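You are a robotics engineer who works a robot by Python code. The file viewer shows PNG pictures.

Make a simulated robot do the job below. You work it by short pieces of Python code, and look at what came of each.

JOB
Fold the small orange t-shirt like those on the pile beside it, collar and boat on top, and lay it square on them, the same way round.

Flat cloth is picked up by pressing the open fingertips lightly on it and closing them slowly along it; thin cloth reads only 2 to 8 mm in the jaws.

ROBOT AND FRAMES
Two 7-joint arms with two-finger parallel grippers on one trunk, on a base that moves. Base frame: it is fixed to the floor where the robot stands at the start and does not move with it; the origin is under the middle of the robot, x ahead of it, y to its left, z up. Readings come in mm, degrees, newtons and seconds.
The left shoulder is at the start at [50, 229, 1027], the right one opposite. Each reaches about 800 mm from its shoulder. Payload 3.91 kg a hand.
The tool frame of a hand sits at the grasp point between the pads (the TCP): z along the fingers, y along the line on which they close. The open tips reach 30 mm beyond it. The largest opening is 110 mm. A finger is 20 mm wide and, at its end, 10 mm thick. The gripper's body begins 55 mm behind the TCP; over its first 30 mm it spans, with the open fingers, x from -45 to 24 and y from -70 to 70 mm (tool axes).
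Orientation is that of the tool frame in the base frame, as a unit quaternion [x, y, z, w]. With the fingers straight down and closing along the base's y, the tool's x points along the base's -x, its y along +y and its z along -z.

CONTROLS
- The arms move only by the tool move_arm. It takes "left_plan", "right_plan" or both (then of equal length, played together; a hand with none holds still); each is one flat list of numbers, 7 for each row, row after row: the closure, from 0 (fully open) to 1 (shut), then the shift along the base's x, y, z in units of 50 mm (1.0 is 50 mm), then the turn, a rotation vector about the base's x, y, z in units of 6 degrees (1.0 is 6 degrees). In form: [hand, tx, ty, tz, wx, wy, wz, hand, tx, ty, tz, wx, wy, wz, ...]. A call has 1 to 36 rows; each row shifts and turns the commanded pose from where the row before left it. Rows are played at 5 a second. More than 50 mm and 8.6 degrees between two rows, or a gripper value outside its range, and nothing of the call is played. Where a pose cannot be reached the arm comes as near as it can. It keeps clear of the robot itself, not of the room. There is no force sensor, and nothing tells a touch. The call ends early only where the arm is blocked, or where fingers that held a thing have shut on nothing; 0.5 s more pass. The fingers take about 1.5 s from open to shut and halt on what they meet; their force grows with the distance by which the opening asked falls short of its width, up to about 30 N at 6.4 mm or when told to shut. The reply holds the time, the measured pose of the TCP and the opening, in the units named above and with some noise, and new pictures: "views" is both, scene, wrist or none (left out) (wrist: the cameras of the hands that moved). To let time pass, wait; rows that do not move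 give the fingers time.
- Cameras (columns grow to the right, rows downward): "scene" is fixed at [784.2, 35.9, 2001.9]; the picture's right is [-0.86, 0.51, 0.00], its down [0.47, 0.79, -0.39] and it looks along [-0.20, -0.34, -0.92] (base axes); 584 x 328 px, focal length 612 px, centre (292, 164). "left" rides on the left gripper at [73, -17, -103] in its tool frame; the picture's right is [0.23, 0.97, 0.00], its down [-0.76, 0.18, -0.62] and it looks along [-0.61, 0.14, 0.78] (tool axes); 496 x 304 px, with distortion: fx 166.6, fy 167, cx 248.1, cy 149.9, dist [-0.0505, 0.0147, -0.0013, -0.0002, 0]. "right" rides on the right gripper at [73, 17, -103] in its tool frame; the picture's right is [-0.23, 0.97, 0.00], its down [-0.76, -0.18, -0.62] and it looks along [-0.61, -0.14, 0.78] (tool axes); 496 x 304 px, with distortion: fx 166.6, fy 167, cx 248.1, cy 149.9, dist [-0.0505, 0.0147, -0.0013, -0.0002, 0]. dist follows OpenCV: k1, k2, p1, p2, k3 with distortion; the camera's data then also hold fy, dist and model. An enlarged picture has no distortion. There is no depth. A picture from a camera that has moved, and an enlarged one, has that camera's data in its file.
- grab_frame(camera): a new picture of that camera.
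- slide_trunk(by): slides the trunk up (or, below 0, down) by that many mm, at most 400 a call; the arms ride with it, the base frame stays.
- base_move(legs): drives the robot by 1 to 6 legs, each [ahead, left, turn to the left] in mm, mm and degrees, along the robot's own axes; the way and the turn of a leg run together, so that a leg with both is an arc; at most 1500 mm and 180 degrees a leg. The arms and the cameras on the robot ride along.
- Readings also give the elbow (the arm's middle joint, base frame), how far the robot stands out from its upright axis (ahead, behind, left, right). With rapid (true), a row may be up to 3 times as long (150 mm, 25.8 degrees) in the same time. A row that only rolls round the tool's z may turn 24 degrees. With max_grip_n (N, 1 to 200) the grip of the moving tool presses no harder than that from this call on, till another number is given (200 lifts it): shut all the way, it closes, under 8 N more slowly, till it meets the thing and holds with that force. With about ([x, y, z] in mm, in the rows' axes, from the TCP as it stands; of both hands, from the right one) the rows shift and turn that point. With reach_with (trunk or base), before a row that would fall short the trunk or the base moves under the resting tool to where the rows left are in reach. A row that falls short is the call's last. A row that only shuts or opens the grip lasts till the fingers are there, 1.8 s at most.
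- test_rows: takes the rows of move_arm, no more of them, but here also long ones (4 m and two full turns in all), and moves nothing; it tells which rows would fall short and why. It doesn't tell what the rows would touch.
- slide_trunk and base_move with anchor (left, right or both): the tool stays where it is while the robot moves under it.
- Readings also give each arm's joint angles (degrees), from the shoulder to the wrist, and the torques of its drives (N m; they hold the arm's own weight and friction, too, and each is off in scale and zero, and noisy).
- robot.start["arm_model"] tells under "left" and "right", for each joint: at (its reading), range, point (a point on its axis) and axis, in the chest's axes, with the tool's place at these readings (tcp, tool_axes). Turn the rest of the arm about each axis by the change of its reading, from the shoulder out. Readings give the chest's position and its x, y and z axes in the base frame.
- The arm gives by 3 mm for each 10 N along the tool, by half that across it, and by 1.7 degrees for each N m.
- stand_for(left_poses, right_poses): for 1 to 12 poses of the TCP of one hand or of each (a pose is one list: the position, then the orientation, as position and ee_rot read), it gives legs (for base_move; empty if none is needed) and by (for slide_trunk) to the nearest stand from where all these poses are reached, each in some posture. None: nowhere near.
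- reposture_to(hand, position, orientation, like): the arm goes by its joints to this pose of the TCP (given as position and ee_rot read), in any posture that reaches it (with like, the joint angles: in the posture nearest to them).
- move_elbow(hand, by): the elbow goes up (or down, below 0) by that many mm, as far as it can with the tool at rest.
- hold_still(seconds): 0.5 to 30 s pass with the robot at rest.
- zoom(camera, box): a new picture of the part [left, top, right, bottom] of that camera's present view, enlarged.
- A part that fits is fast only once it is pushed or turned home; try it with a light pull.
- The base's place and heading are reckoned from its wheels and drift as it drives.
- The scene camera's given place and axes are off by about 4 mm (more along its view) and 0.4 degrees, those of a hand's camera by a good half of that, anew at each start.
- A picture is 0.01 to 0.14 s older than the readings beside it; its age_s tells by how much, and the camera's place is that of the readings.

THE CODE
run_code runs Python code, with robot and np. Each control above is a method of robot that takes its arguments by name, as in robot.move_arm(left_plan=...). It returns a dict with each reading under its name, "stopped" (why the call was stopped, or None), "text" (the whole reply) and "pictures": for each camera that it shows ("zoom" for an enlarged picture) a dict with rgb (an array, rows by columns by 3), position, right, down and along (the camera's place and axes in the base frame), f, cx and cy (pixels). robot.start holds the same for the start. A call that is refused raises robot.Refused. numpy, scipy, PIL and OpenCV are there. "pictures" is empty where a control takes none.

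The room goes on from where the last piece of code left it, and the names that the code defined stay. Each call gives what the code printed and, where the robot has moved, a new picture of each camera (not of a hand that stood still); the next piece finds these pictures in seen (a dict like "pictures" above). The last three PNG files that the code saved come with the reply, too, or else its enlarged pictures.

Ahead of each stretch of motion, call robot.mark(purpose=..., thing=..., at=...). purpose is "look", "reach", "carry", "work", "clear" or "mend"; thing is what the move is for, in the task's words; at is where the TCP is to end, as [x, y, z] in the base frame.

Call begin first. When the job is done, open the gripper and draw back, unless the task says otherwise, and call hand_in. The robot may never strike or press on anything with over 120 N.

Request:
begin()

```text
The code runs in /workdir/runs/start0.
time: 0.0
left_position: [450.4, -37.1, 1067.6]
left_ee_rot: [0.003, 1.0, -0.001, -0.002]
left_gripper_width: 110.0
left_joint angles: [126.3, 1.9, -100.4, 65.8, -53.1, 97.3, -117.4]
left_joint torques: [13.3, 4.13, 5.02, -2.84, 0.06, -0.01, 0.02]
left_elbow: [301.9, 219.0, 1207.9]
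right_position: [319.4, -359.2, 1101.5]
right_ee_rot: [0.001, 1.0, 0.003, 0.003]
right_gripper_width: 110.0
right_joint angles: [5.2, 125.9, 21.9, 106.0, -46.8, 101.7, -153.6]
right_joint torques: [4.71, 7.11, 3.75, -3.18, 0.0, -0.07, -0.03]
right_elbow: [52.0, -476.1, 1214.9]
trunk travel left (down, up): [-247.0, 256.0]
robot x, y, heading: [-1.5, 2.3, -0.0]
stands out: [500.0, 300.0, 300.0, 550.0]
chest position: [0.0, 0.0, 1026.8]
chest axes: [[1.0, 0.0, 0.0], [0.0, 1.0, 0.0], [0.0, 0.0, 1.0]]
at 0 s; pictures: scene, right, left
```

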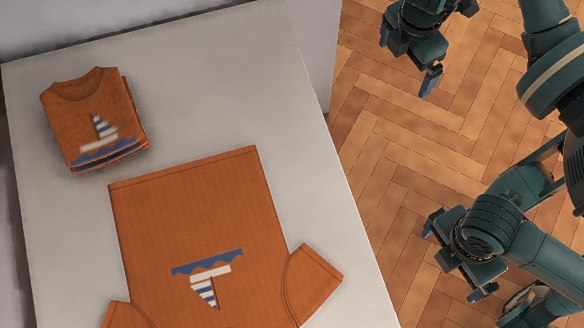

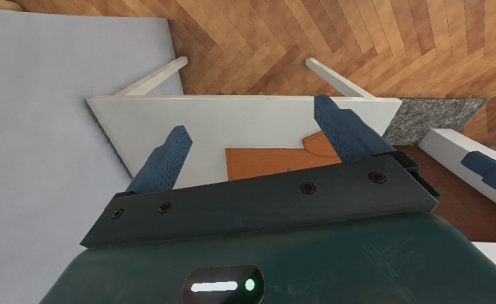

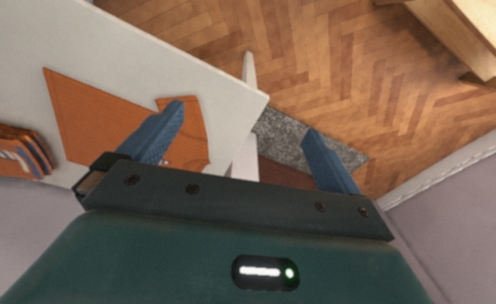

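```python
import numpy as np, cv2
from PIL import Image
print(robot.start.keys())
for k,v in robot.start['pictures'].items():
    print(k,{a:(b if a!='rgb' else b.shape) for a,b in v.items()})
print(robot.start['arm_model'])
r=robot.zoom(camera='scene',box=[20,50,180,190]); 
Image.fromarray(r['pictures']['zoom']['rgb']).save('z1.png'); z1=r['pictures']['zoom']
print({a:(b if a!='rgb' else b.shape) for a,b in z1.items()})
r=robot.zoom(camera='scene',box=[80,130,380,328]); 
Image.fromarray(r['pictures']['zoom']['rgb']).save('z2.png'); z2=r['pictures']['zoom']
print({a:(b if a!='rgb' else b.shape) for a,b in z2.items()})
im=robot.start['pictures']['scene']['rgb']
Image.fromarray(cv2.resize(im,None,fx=2.5,fy=2.5,interpolation=cv2.INTER_CUBIC)).save('s.png')
```

```text
dict_keys(['stopped', 'text', 'time', 'left_position', 'left_ee_rot', 'left_gripper_width', 'left_joint angles', 'left_joint torques', 'left_elbow', 'right_position', 'right_ee_rot', 'right_gripper_width', 'right_joint angles', 'right_joint torques', 'right_elbow', 'trunk travel left (down, up)', 'robot x, y, heading', 'stands out', 'chest position', 'chest axes', 'pictures', 'arm_model'])
scene {'position': array([ 784.2,   35.9, 2001.9]), 'right': array([-0.8598,  0.5105,  0.    ]), 'down': array([ 0.4693,  0.7904, -0.3938]), 'along': array([-0.201 , -0.3386, -0.9192]), 'f': 612.1, 'cx': 292.0, 'cy': 164.0, 'age_s': 0.02, 'rgb': (328, 584, 3)}
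right {'position': array([ 246.3, -343.2, 1204.5]), 'right': array([0.2289, 0.9734, 0.0064]), 'down': array([ 0.7582, -0.1824,  0.626 ]), 'along': array([ 0.6106, -0.1384, -0.7798]), 'f': 166.6, 'cx': 248.1, 'cy': 149.9, 'fy': 167.0, 'dist': array([-0.0505,  0.0147, -0.0013, -0.0002,  0.    ]), 'model': 'radial', 'age_s': 0.032, 'rgb': (304, 496, 3)}
left {'position': array([ 377.7,  -54. , 1171.1]), 'right': array([-0.2203,  0.9755, -0.0012]), 'down': array([0.7654, 0.1736, 0.6197]), 'along': array([ 0.6047,  0.1356, -0.7848]), 'f': 166.6, 'cx': 248.1, 'cy': 149.9, 'fy': 167.0, 'dist': array([-0.0505,  0.0147, -0.0013, -0.0002,  0.    ]), 'model': 'radial', 'age_s': 0.021, 'rgb': (304, 496, 3)}
{'left': {'at': [126.31, 1.86, -100.42, 65.84, -53.12, 97.32, -117.36], 'range': [[-66.0, 170.0], [-23.0, 147.0], [-147.0, 147.0], [2.0, 144.0], [-164.0, 164.0], [-115.0, 115.0], [-172.0, 172.0]], 'point': [[50.0, 164.6, 0.0], [50.0, 229.0, 0.0], [124.9, 232.0, 55.0], [302.3, 219.4, 180.9], [359.2, 143.2, 204.9], [451.2, -37.0, 230.8], [451.0, -37.1, 175.8]], 'axis': [[0.0, -1.0, 0.0], [-0.5922, 0.0, 0.8058], [-0.8054, -0.0325, -0.5919], [0.5777, 0.1807, -0.796], [-0.4509, 0.8835, -0.1266], [0.891, 0.4541, -0.0043], [0.0041, 0.0013, 1.0]], 'slides': [False, False, False, False, False, False, False], 'tcp': [450.4, -37.2, 40.8], 'tool_axes': [[-1.0, 0.0063, 0.0041], [0.0063, 1.0, -0.0013], [-0.0041, -0.0013, -1.0]]}, 'right': {'at': [5.19, 125.85, 21.88, 105.95, -46.82, 101.7, -153.64], 'range': [[-66.0, 170.0], [-23.0, 147.0], [-147.0, 147.0], [2.0, 144.0], [-164.0, 164.0], [-115.0, 115.0], [-172.0, 172.0]], 'point': [[50.0, -164.6, 0.0], [50.0, -229.0, 0.0], [45.1, -304.4, 54.2], [51.5, -475.9, 188.5], [139.6, -448.8, 222.0], [318.5, -360.5, 264.8], [318.7, -360.2, 209.8]], 'axis':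 [[0.0, -1.0, 0.0], [-0.9959, 0.0, -0.0905], [-0.053, -0.8105, 0.5833], [-0.4392, 0.5435, 0.7153], [0.8768, 0.4327, 0.2097], [-0.4431, 0.8964, 0.0034], [0.0049, 0.0062, -1.0]], 'slides': [False, False, False, False, False, False, False], 'tcp': [319.4, -359.3, 74.8], 'tool_axes': [[-1.0, 0.0009, -0.0049], [0.0009, 1.0, 0.0062], [0.0049, 0.0062, -1.0]]}}
{'position': array([ 784.2,   35.9, 2001.9]), 'right': array([-0.8598,  0.5105,  0.    ]), 'down': array([ 0.4693,  0.7904, -0.3938]), 'along': array([-0.201 , -0.3386, -0.9192]), 'f': 1434.0, 'cx': 684.1, 'cy': 267.1, 'age_s': 0.02, 'rgb': (328, 584, 3)}
{'position': array([ 784.2,   35.9, 2001.9]), 'right': array([-0.8598,  0.5105,  0.    ]), 'down': array([ 0.4693,  0.7904, -0.3938]), 'along': array([-0.201 , -0.3386, -0.9192]), 'f': 1013.9, 'cx': 394.7, 'cy': 56.3, 'age_s': 0.02, 'rgb': (328, 584, 3)}
at 0 s; pictures: z1.png, z2.png, s.png
```

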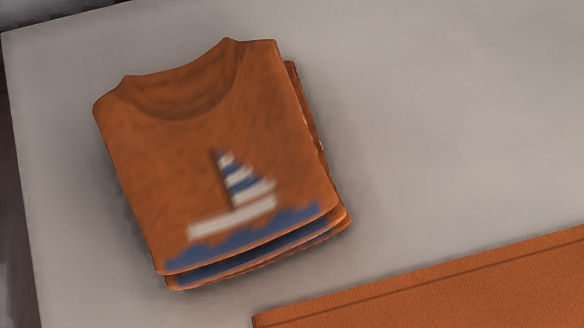

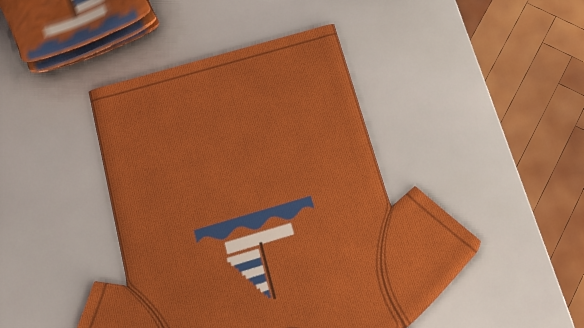

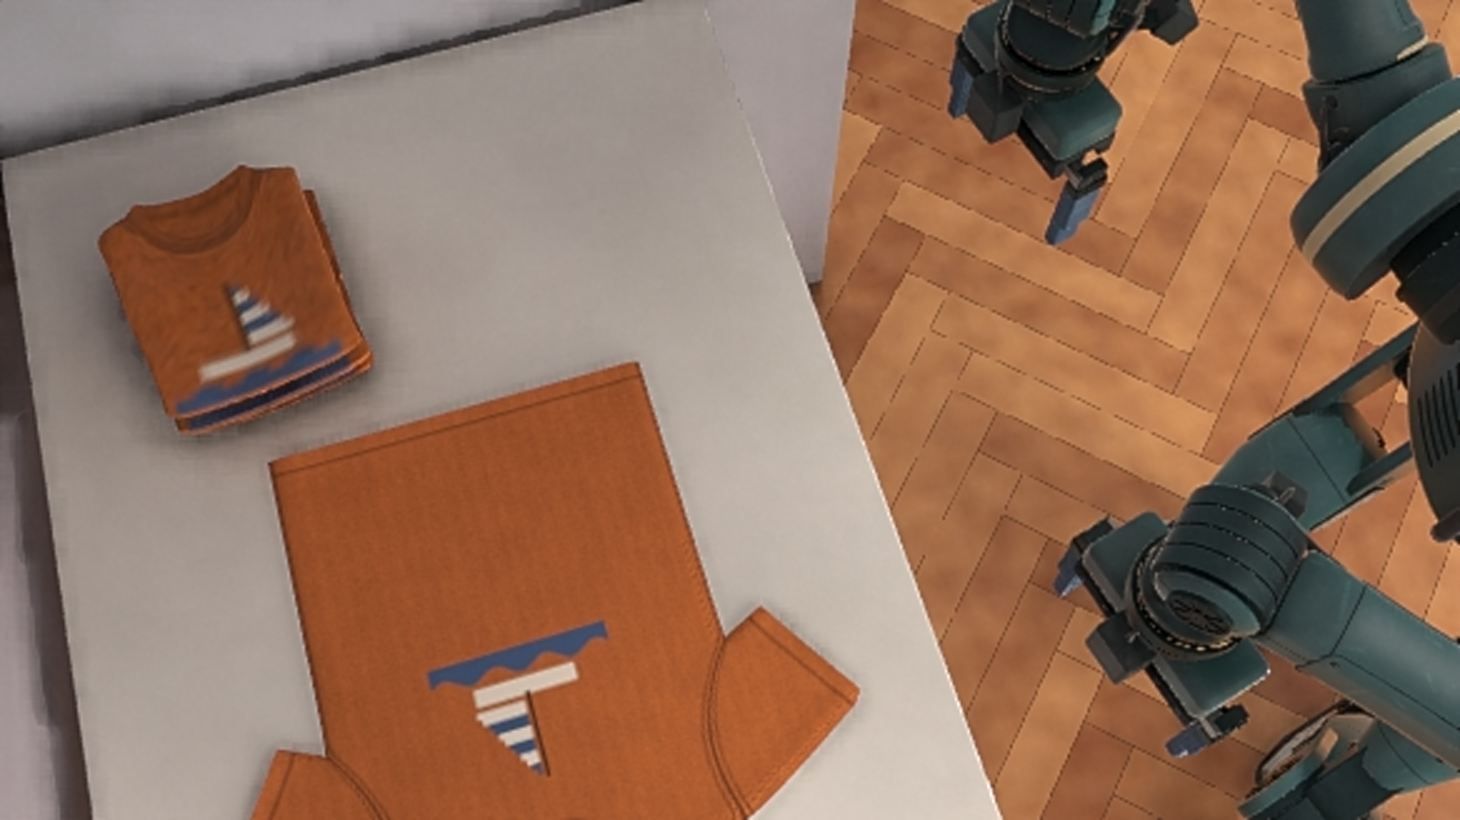

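```python
def show(p,name,s=2):
    im=p['rgb']
    Image.fromarray(cv2.resize(im,None,fx=s,fy=s,interpolation=cv2.INTER_CUBIC)).save(name)
def zm(cam,box,name,s=2):
    p=robot.zoom(camera=cam,box=box)['pictures']['zoom']; show(p,name,s); return p
zl=zm('left',[0,0,280,200],'zl.png')
zr=zm('right',[200,80,410,200],'zr.png')
zr2=zm('right',[70,40,290,200],'zr2.png')
for z in (zl,zr,zr2): print({a:(b if a!='rgb' else b.shape) for a,b in z.items()})
```

```text
{'position': array([ 377.7,  -54. , 1171.1]), 'right': array([-0.2203,  0.9755, -0.0012]), 'down': array([0.7654, 0.1736, 0.6197]), 'along': array([ 0.6047,  0.1356, -0.7848]), 'f': 245.0, 'cx': 387.5, 'cy': 228.1, 'age_s': 0.021, 'rgb': (305, 496, 3)}
{'position': array([ 246.3, -343.2, 1204.5]), 'right': array([0.2289, 0.9734, 0.0064]), 'down': array([ 0.7582, -0.1824,  0.626 ]), 'along': array([ 0.6106, -0.1384, -0.7798]), 'f': 380.5, 'cx': 111.0, 'cy': 175.4, 'age_s': 0.032, 'rgb': (305, 496, 3)}
{'position': array([ 246.3, -343.2, 1204.5]), 'right': array([0.2289, 0.9734, 0.0064]), 'down': array([ 0.7582, -0.1824,  0.626 ]), 'along': array([ 0.6106, -0.1384, -0.7798]), 'f': 305.5, 'cx': 379.0, 'cy': 208.9, 'age_s': 0.032, 'rgb': (305, 496, 3)}
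at 0 s; pictures: zl.png, zr.png, zr2.png
```

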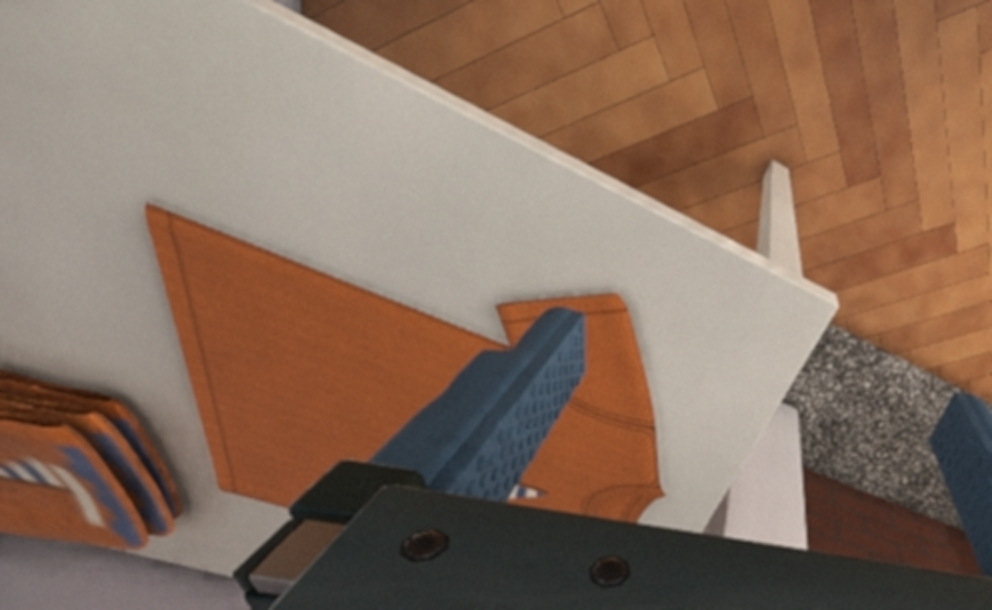

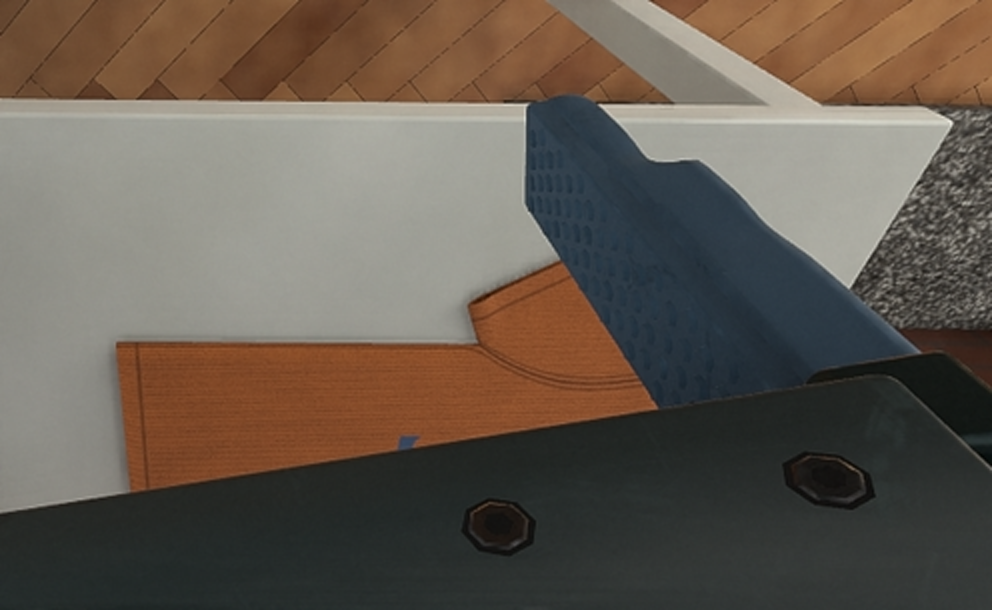

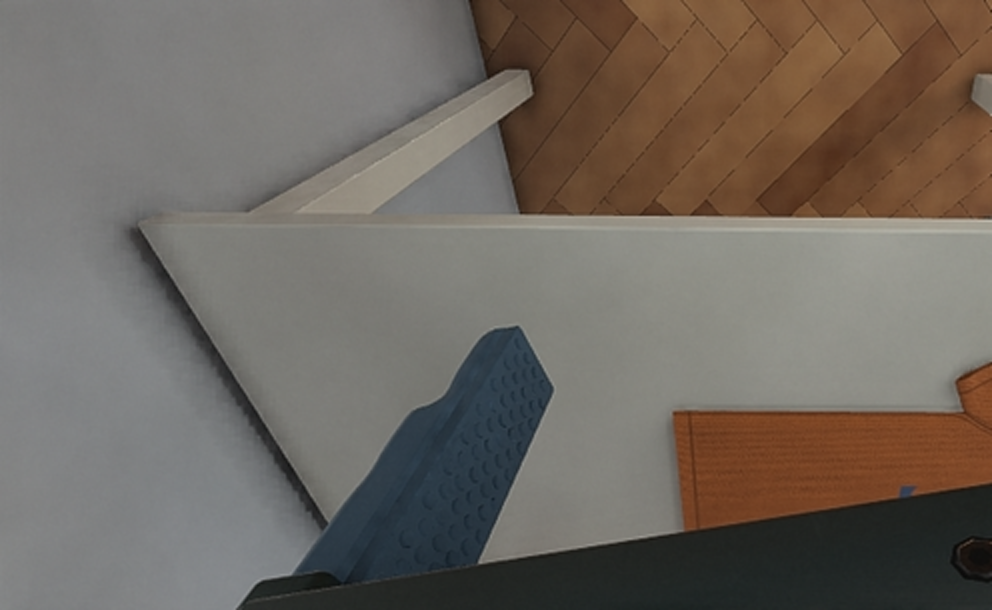

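```python
def ray(p,u,v):
    if 'dist' in p and p.get('dist') is not None:
        K=np.array([[p['f'],0,p['cx']],[0,p['fy'],p['cy']],[0,0,1.]])
        x,y=cv2.undistortPoints(np.array([[[u,v]]],float),K,np.array(p['dist']))[0,0]
    else:
        x=(u-p['cx'])/p['f']; y=(v-p['cy'])/p['f']
    d=np.array(p['along'])+x*np.array(p['right'])+y*np.array(p['down'])
    return np.array(p['position'],float), d/np.linalg.norm(d)
def tri(*obs):
    A=np.zeros((3,3));b=np.zeros(3);R=[]
    for p,u,v in obs:
        o,d=ray(p,u,v);M=np.eye(3)-np.outer(d,d);A+=M;b+=M@o;R.append((o,M))
    x=np.linalg.solve(A,b)
    return x,[round(float(np.linalg.norm(M@(x-o))),1) for o,M in R]
def onz(p,u,v,z):
    o,d=ray(p,u,v);return o+d*(z-o[2])/d[2]
def proj(p,X):
    X=np.atleast_2d(X)-np.array(p['position'])
    x=X@p['right'];y=X@p['down'];z=X@p['along']
    x=x/z;y=y/z
    if 'dist' in p and p.get('dist') is not None:
        k1,k2,p1,p2,k3=p['dist'];r2=x*x+y*y;f=1+k1*r2+k2*r2**2+k3*r2**3
        x,y=x*f+2*p1*x*y+p2*(r2+2*x*x),y*f+p1*(r2+2*y*y)+2*p2*x*y
    u=p['cx']+p['f']*x; v=p['cy']+p.get('fy',p['f'])*y
    u[z<=0]=-1e4
    return np.stack([u,v],-1)
np.set_printoptions(precision=1,suppress=True,linewidth=150)
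S0=robot.start['pictures']['scene']
h=lambda a:(a+.5)/2-.5
print('hem near',tri((z2,333,24),(zl,h(147),h(205)),(zr,h(117),h(343))))
print('hem near w',tri((zl,h(147),h(205)),(zr,h(117),h(343))))
print('hem far',tri((z2,89,91),(zl,h(219),h(488))))
print('armpit',tri((z2,390,205),(zl,h(508),h(345)),(zr,h(480),h(344))))
print('sl1',tri((z2,415,186),(zl,h(497),h(305)),(zr,h(468),h(302))))
print('sl2',tri((z2,480,242),(zl,h(621),h(293))))
print('tab NL',tri((zl,h(838),h(302)),(zr,h(952),h(122))))
print('tab NR',tri((S0,282,2),(zr2,h(138),h(226))))
```

```text
hem near (array([ 561.2, -497. ,  768. ]), [4.2, 2.6, 3.6])
hem near w (array([ 557.9, -491.5,  772.2]), [1.3, 1.3])
hem far (array([ 882.4, -587.9,  755.9]), [2.1, 2.1])
armpit (array([ 619.5, -242.4,  773. ]), [5.8, 4.4, 5.2])
sl1 (array([ 581.5, -248. ,  772.6]), [4.7, 2.3, 3.7])
sl2 (array([ 550.2, -150.8,  762.2]), [2.0, 2.0])
tab NL (array([509. ,  26.9, 785.2]), [0.5, 0.5])
tab NR (array([ 310. , -810.4,  769.1]), [4.9, 4.9])
at 0 s; pictures: none, as the robot has not moved
```

```python
def ortho(p,z,x0,x1,y0,y1,s=1.0,grid=100,name=None,T=None):
    # picture: up = +x, left = +y
    W=int((y1-y0)*s);H=int((x1-x0)*s)
    yy=y1-(np.arange(W)+.5)/s; xx=x1-(np.arange(H)+.5)/s
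    X,Y=np.meshgrid(xx,yy,indexing='ij')
    P=np.stack([X.ravel(),Y.ravel(),np.full(X.size,z)],-1)
    if T is not None: P=T(P)
    uv=proj(p,P).reshape(H,W,2).astype(np.float32)
    im=cv2.remap(p['rgb'],uv[...,0],uv[...,1],cv2.INTER_CUBIC)
    im=np.ascontiguousarray(im)
    if grid:
        ov=im.copy()
        for x in np.arange(np.ceil(x0/grid)*grid,x1,grid):
            r=int((x1-x)*s);cv2.line(ov,(0,r),(W,r),(0,255,255),1);cv2.putText(im,str(int(x)),(2,r-2),0,.4,(255,255,0),1);cv2.putText(ov,str(int(x)),(2,r-2),0,.4,(255,255,0),1)
        for y in np.arange(np.ceil(y0/grid)*grid,y1,grid):
            c=int((y1-y)*s);cv2.line(ov,(c,0),(c,H),(0,255,255),1);cv2.putText(im,str(int(y)),(c+2,12),0,.4,(255,255,0),1);cv2.putText(ov,str(int(y)),(c+2,12),0,.4,(255,255,0),1)
        im=cv2.addWeighted(im,.7,ov,.3,0)
    if name: Image.fromarray(im).save(name)
    return im
ortho(S0,765,200,1200,-1100,200,1,name='o1.png')
ortho(robot.start['pictures']['left'],765,200,1200,-1100,200,1,name='o2.png');
```

```text
at 0 s; pictures: o1.png, o2.png
```

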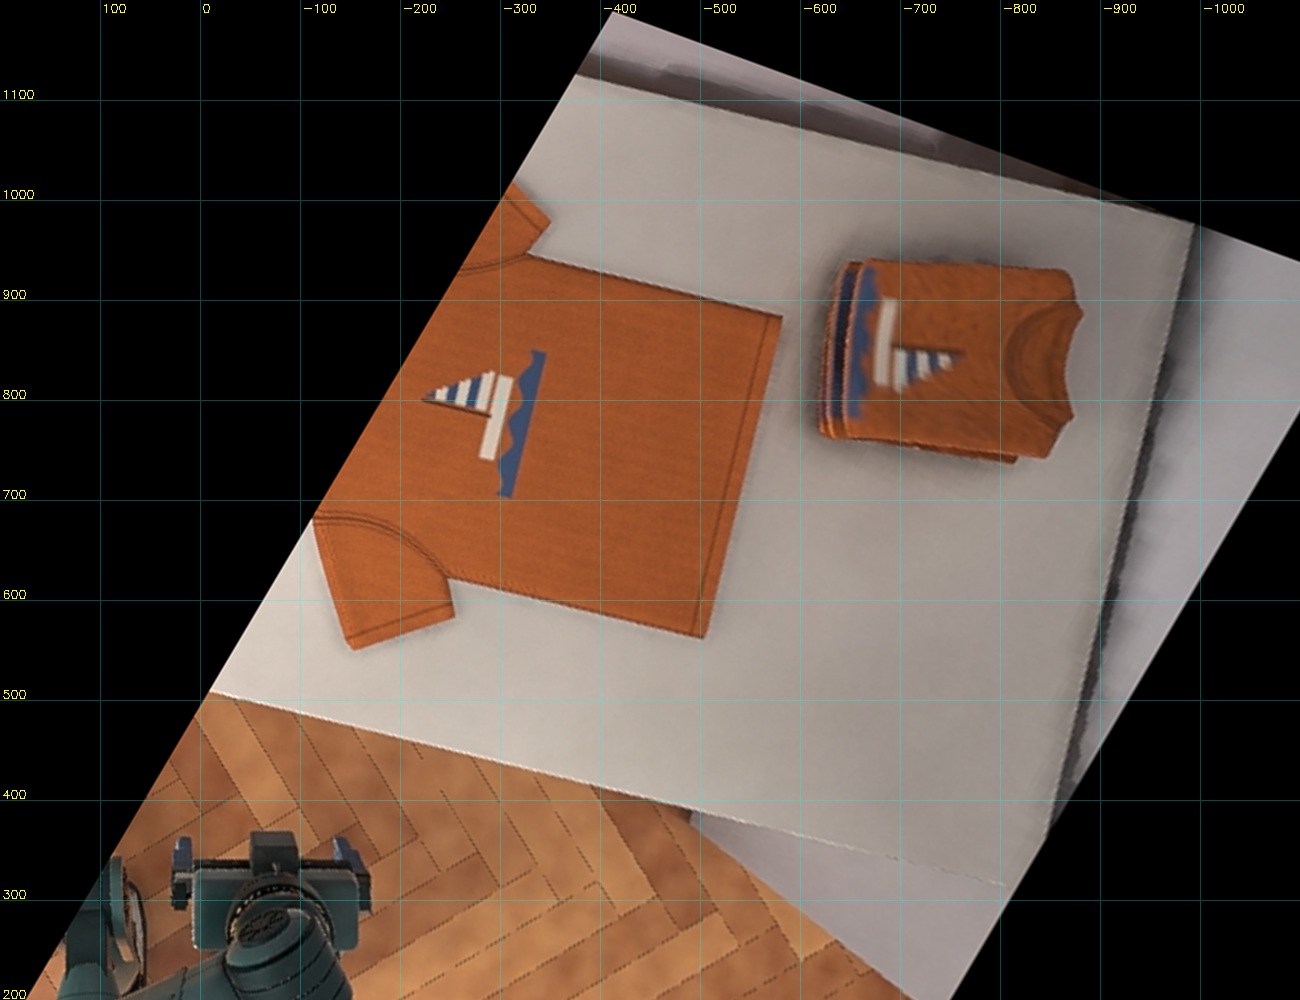

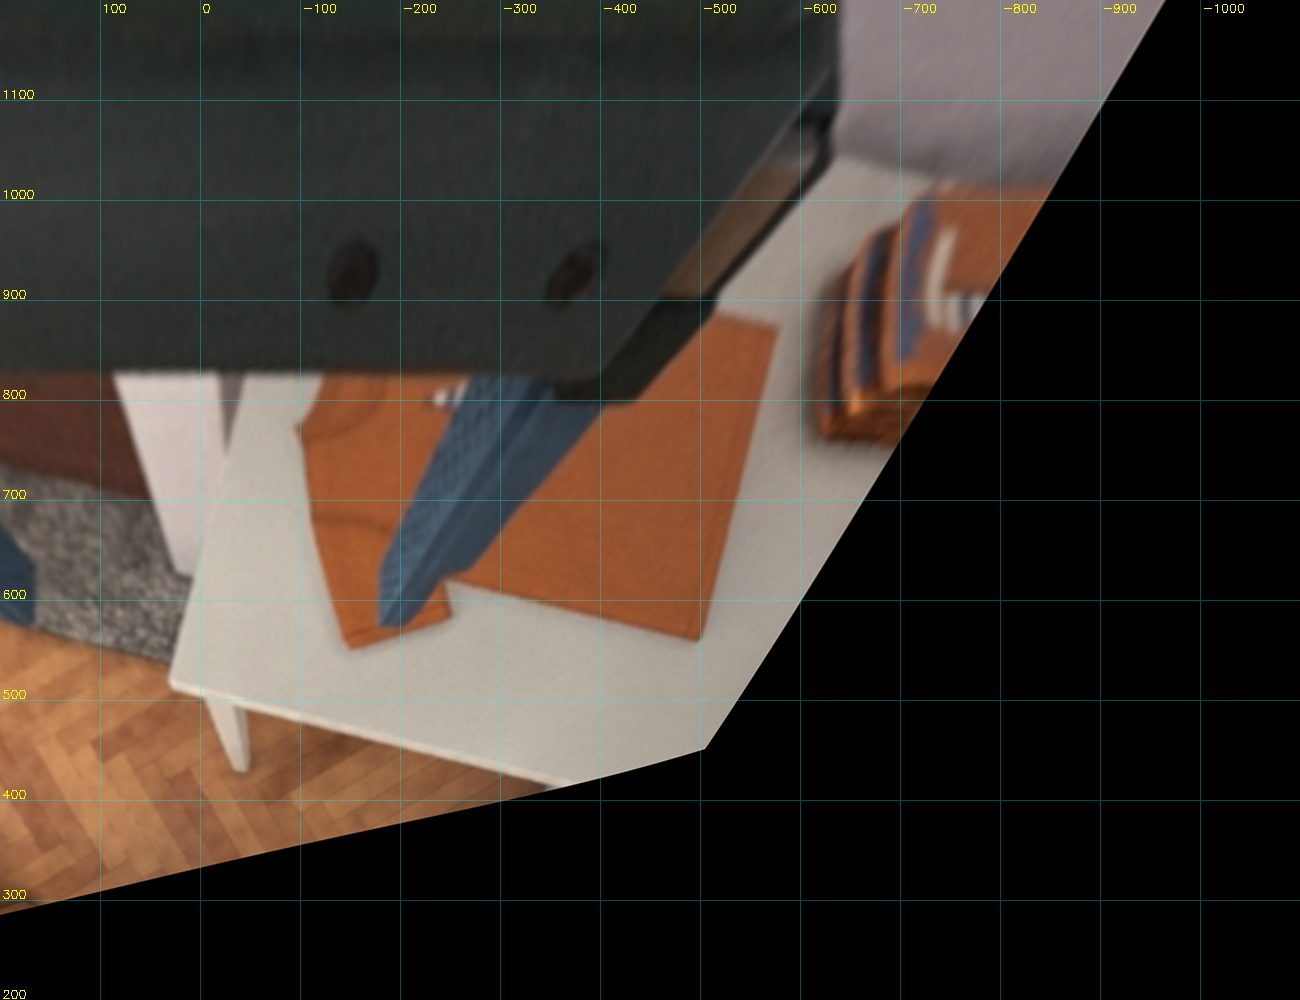

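```python
za=zm('scene',[30,60,165,180],'za.png',2)
zb=zm('left',[0,110,83,190],'zb.png',2)
zc=zm('left',[140,85,223,185],'zc.png',2)
```

```text
at 0 s; pictures: za.png, zb.png, zc.png
```

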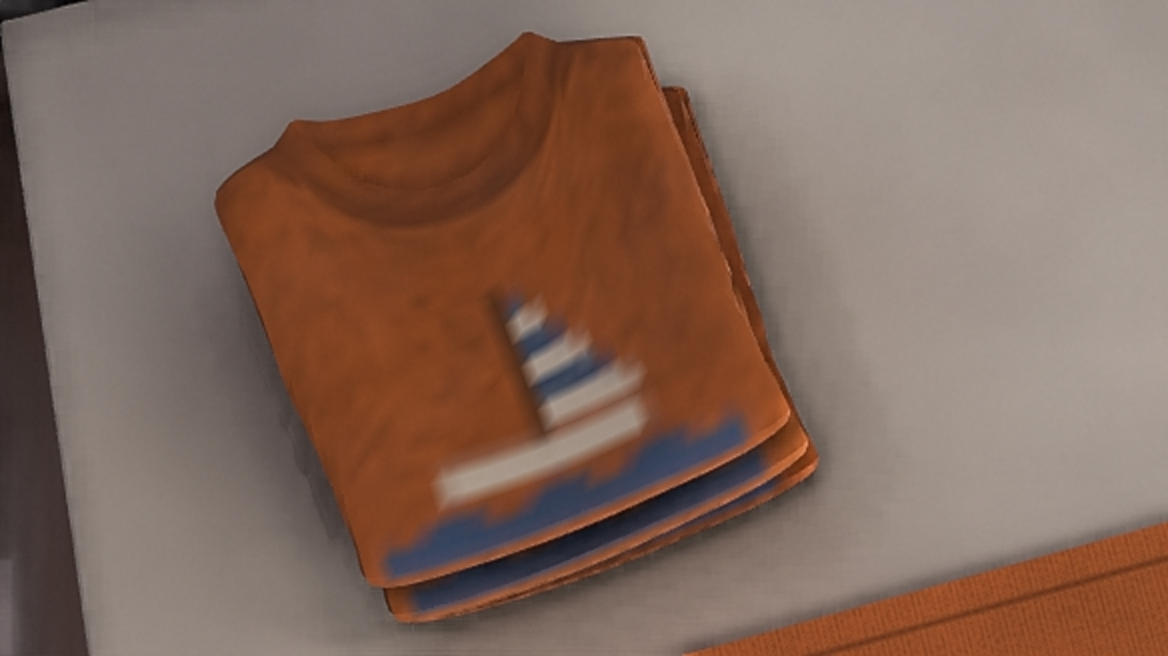

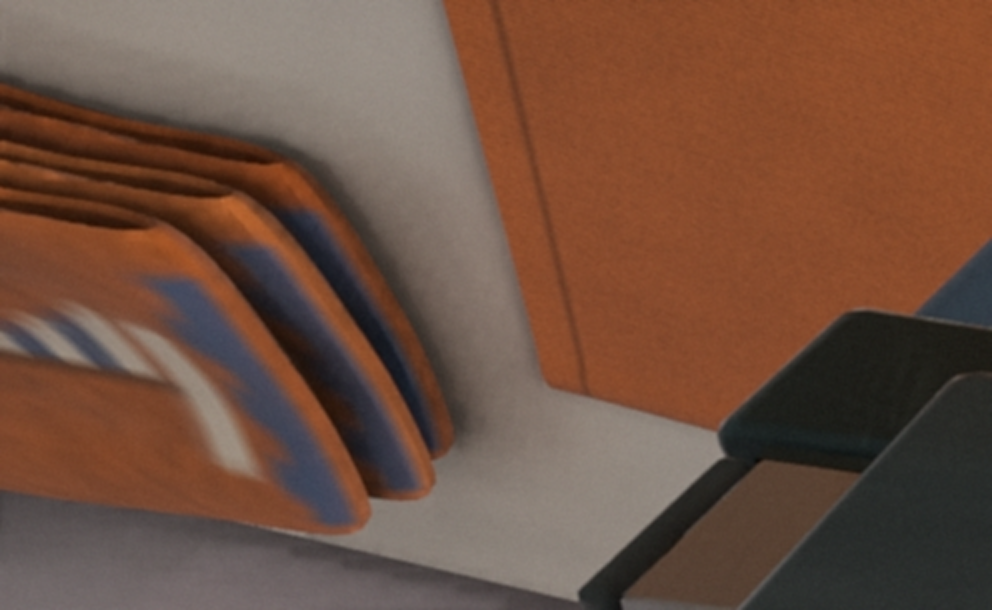

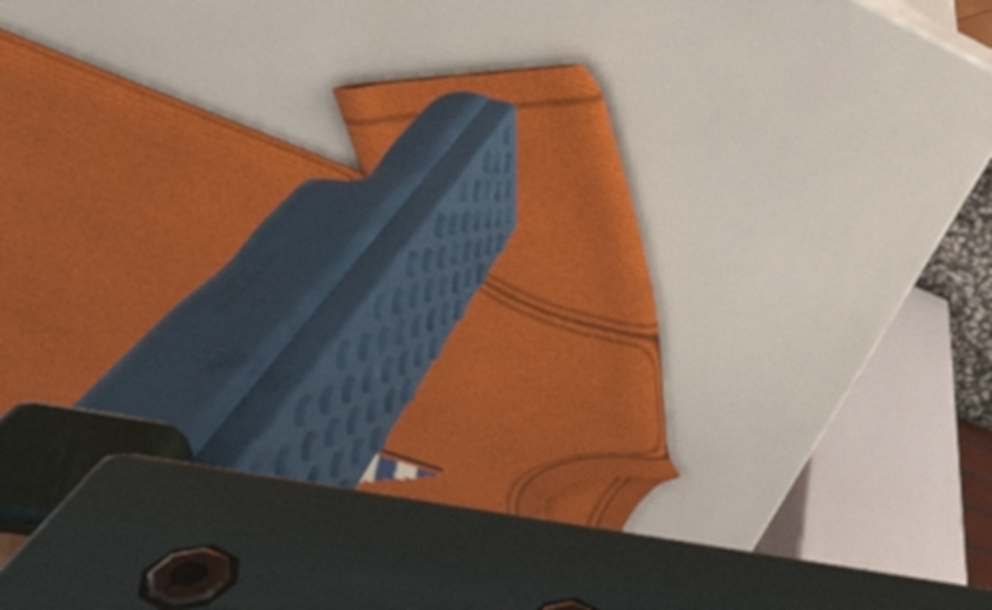

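```python
zd=zm('scene',[200,130,297,185],'zd.png',2)
ze=zm('scene',[95,145,192,200],'ze.png',2)
zf=zm('scene',[400,150,584,328],'zf.png',2)
```

```text
at 0 s; pictures: zd.png, ze.png, zf.png
```

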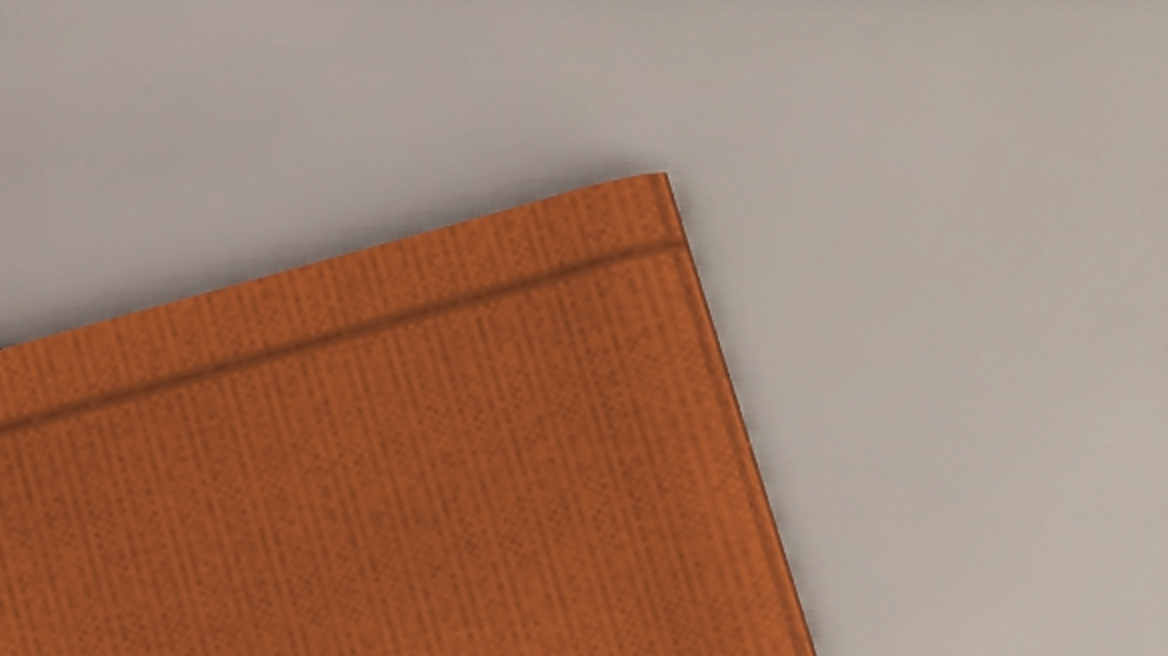

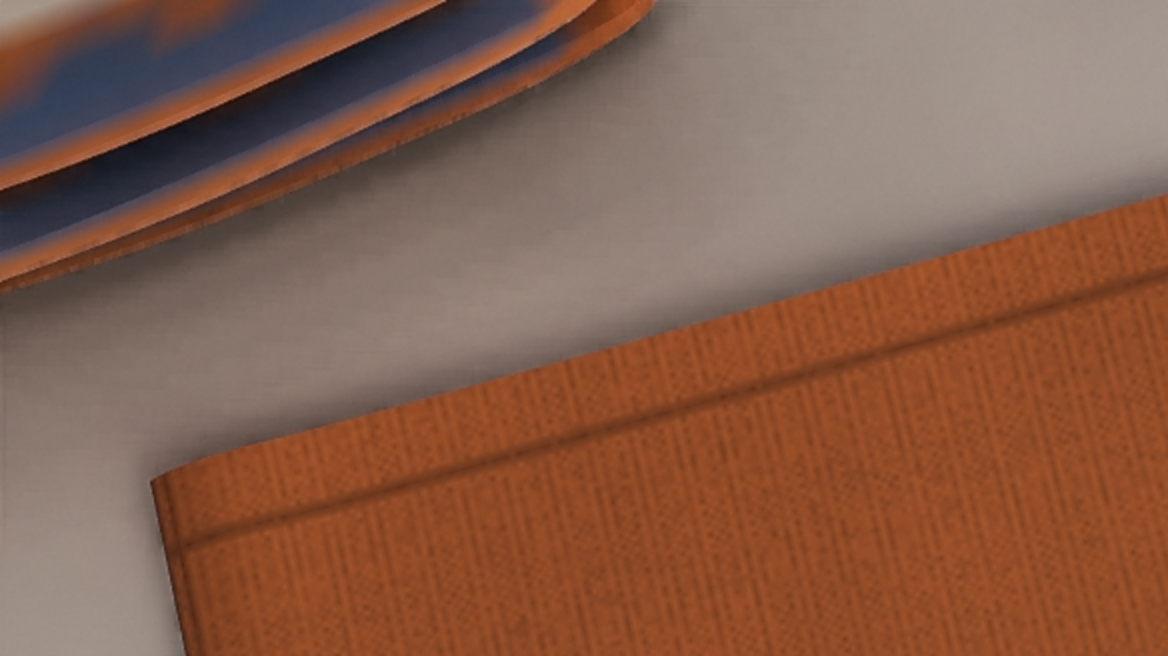

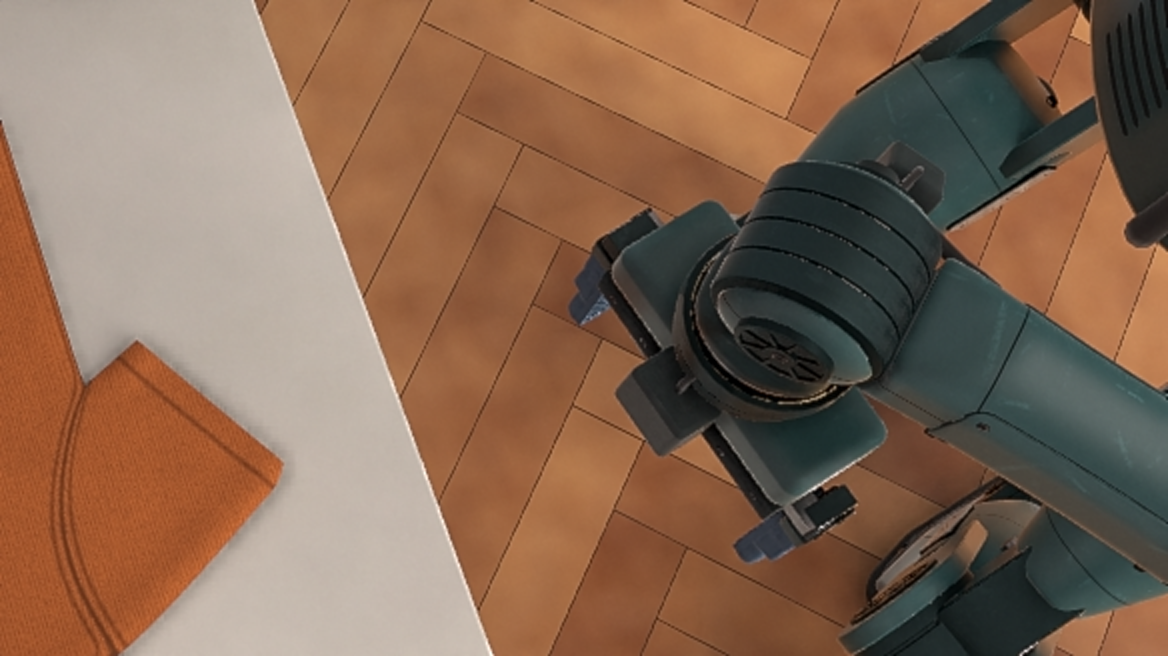

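```python
im=cv2.resize(S0['rgb'],None,fx=3,fy=3,interpolation=cv2.INTER_CUBIC)
im=np.clip(255*(im/255.)**0.6,0,255).astype(np.uint8)
im=np.pad(im,((0,150),(0,300),(0,0)))
def dl(P,c):
    uv=(proj(S0,np.array(P,float))+.5)*3
    cv2.polylines(im,[uv.astype(np.int32)],False,c,1)
dl([[0,0,z] for z in (0,1000)],(255,0,0))
th=np.linspace(0,6.3,50)
for z,r,c in((0,300,(0,255,0)),(750,150,(255,255,0)),(750,250,(255,255,0))):
    dl(np.stack([r*np.cos(th),r*np.sin(th),z+0*th],-1),c)
Image.fromarray(im[:,900:]).save('a.png')
zg=zm('scene',[470,100,584,240],'zg.png',2)
Image.fromarray(np.clip(255*(cv2.resize(zg['rgb'],None,fx=2,fy=2)/255.)**0.5,0,255).astype(np.uint8)).save('zg.png')
# pile
print('wave near end',tri((za,h(742),h(428)),(zb,h(180),h(280))))
print('wave far end',tri((za,h(387),h(567)),(zb,h(335),h(520))))
print('hull far',tri((za,h(441),h(490)),(zb,h(238),h(472))))
print('top near corner',tri((za,h(790),h(415)),(zb,h(165),h(228))))
print('mid near corner',tri((za,h(807),h(445)),(zb,h(243),h(197))))
print('low near corner',tri((za,h(817),h(465)),(zb,h(293),h(165))))
```

```text
wave near end (array([ 783.6, -623. ,  815.7]), [1.4, 1.4])
wave far end (array([ 925.3, -642.2,  813.7]), [1.1, 1.1])
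hull far (array([ 894.4, -659.3,  817.4]), [0.6, 0.6])
top near corner (array([ 764.5, -622.6,  809.2]), [0.9, 0.9])
mid near corner (array([ 764.2, -618.5,  787.8]), [1.2, 1.2])
low near corner (array([ 763.8, -620.1,  767. ]), [0.5, 0.5])
at 0 s; pictures: a.png, zg.png
```

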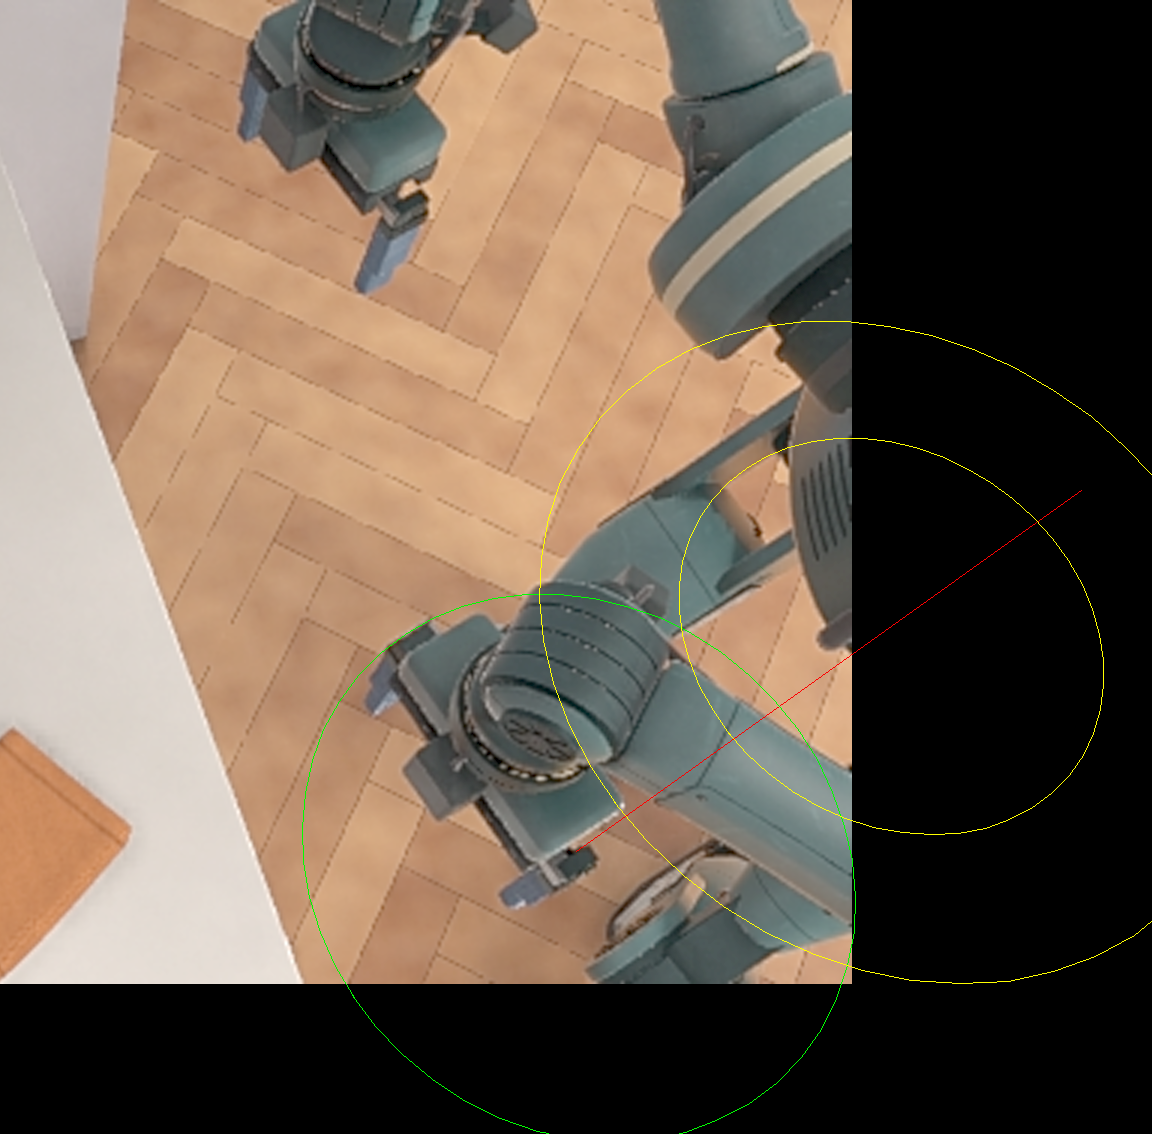

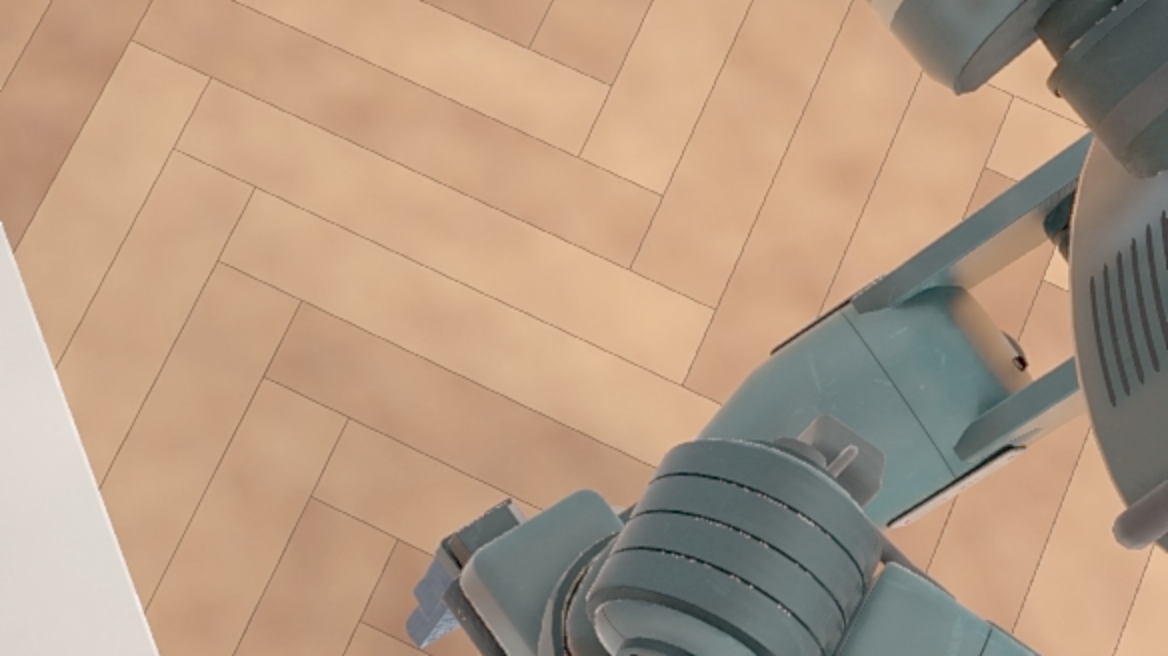

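```python
A=np.radians(-13.7)
eu=np.array([np.cos(A),np.sin(A),0]);ev=np.array([-np.sin(A),np.cos(A),0]);ez=np.array([0,0,1.])
RT=np.stack([eu,ev,ez],1)
B=lambda p:np.asarray(p,float)@RT.T   # table->base
T=lambda p:np.asarray(p,float)@RT     # base->table
ortho(za,812,840,1110,-680,-380,3.5,grid=50,name='o1.png',T=B)
zs=zm('scene',[0,0,420,328],'zs.png',1)
ortho(S0,762,450,1220,-800,200,1.2,grid=50,name='o2.png',T=B)
ortho(zl,762,450,1220,-800,200,1.2,grid=50,name='o3.png',T=B)
print('wall floor',[T(onz(zr2,h(u),h(v),0)) for u,v in((472,5),(521,210))], T(onz(S0,329,112,0)))
R0=robot.start['pictures']['right'];L0=robot.start['pictures']['left']
print('legs',T(onz(zr2,h(520),h(72),0)),T(onz(zl,h(778),h(162),0)))
```

```text
wall floor [array([ 422.8, -734.7,    0. ]), array([ 760.1, -734. ,   -0. ])] [ 311.  -759.3    0. ]
legs [ 518.9 -679.2    0. ] [511.9 106.9   0. ]
at 0 s; pictures: zs.png, o2.png, o3.png
```

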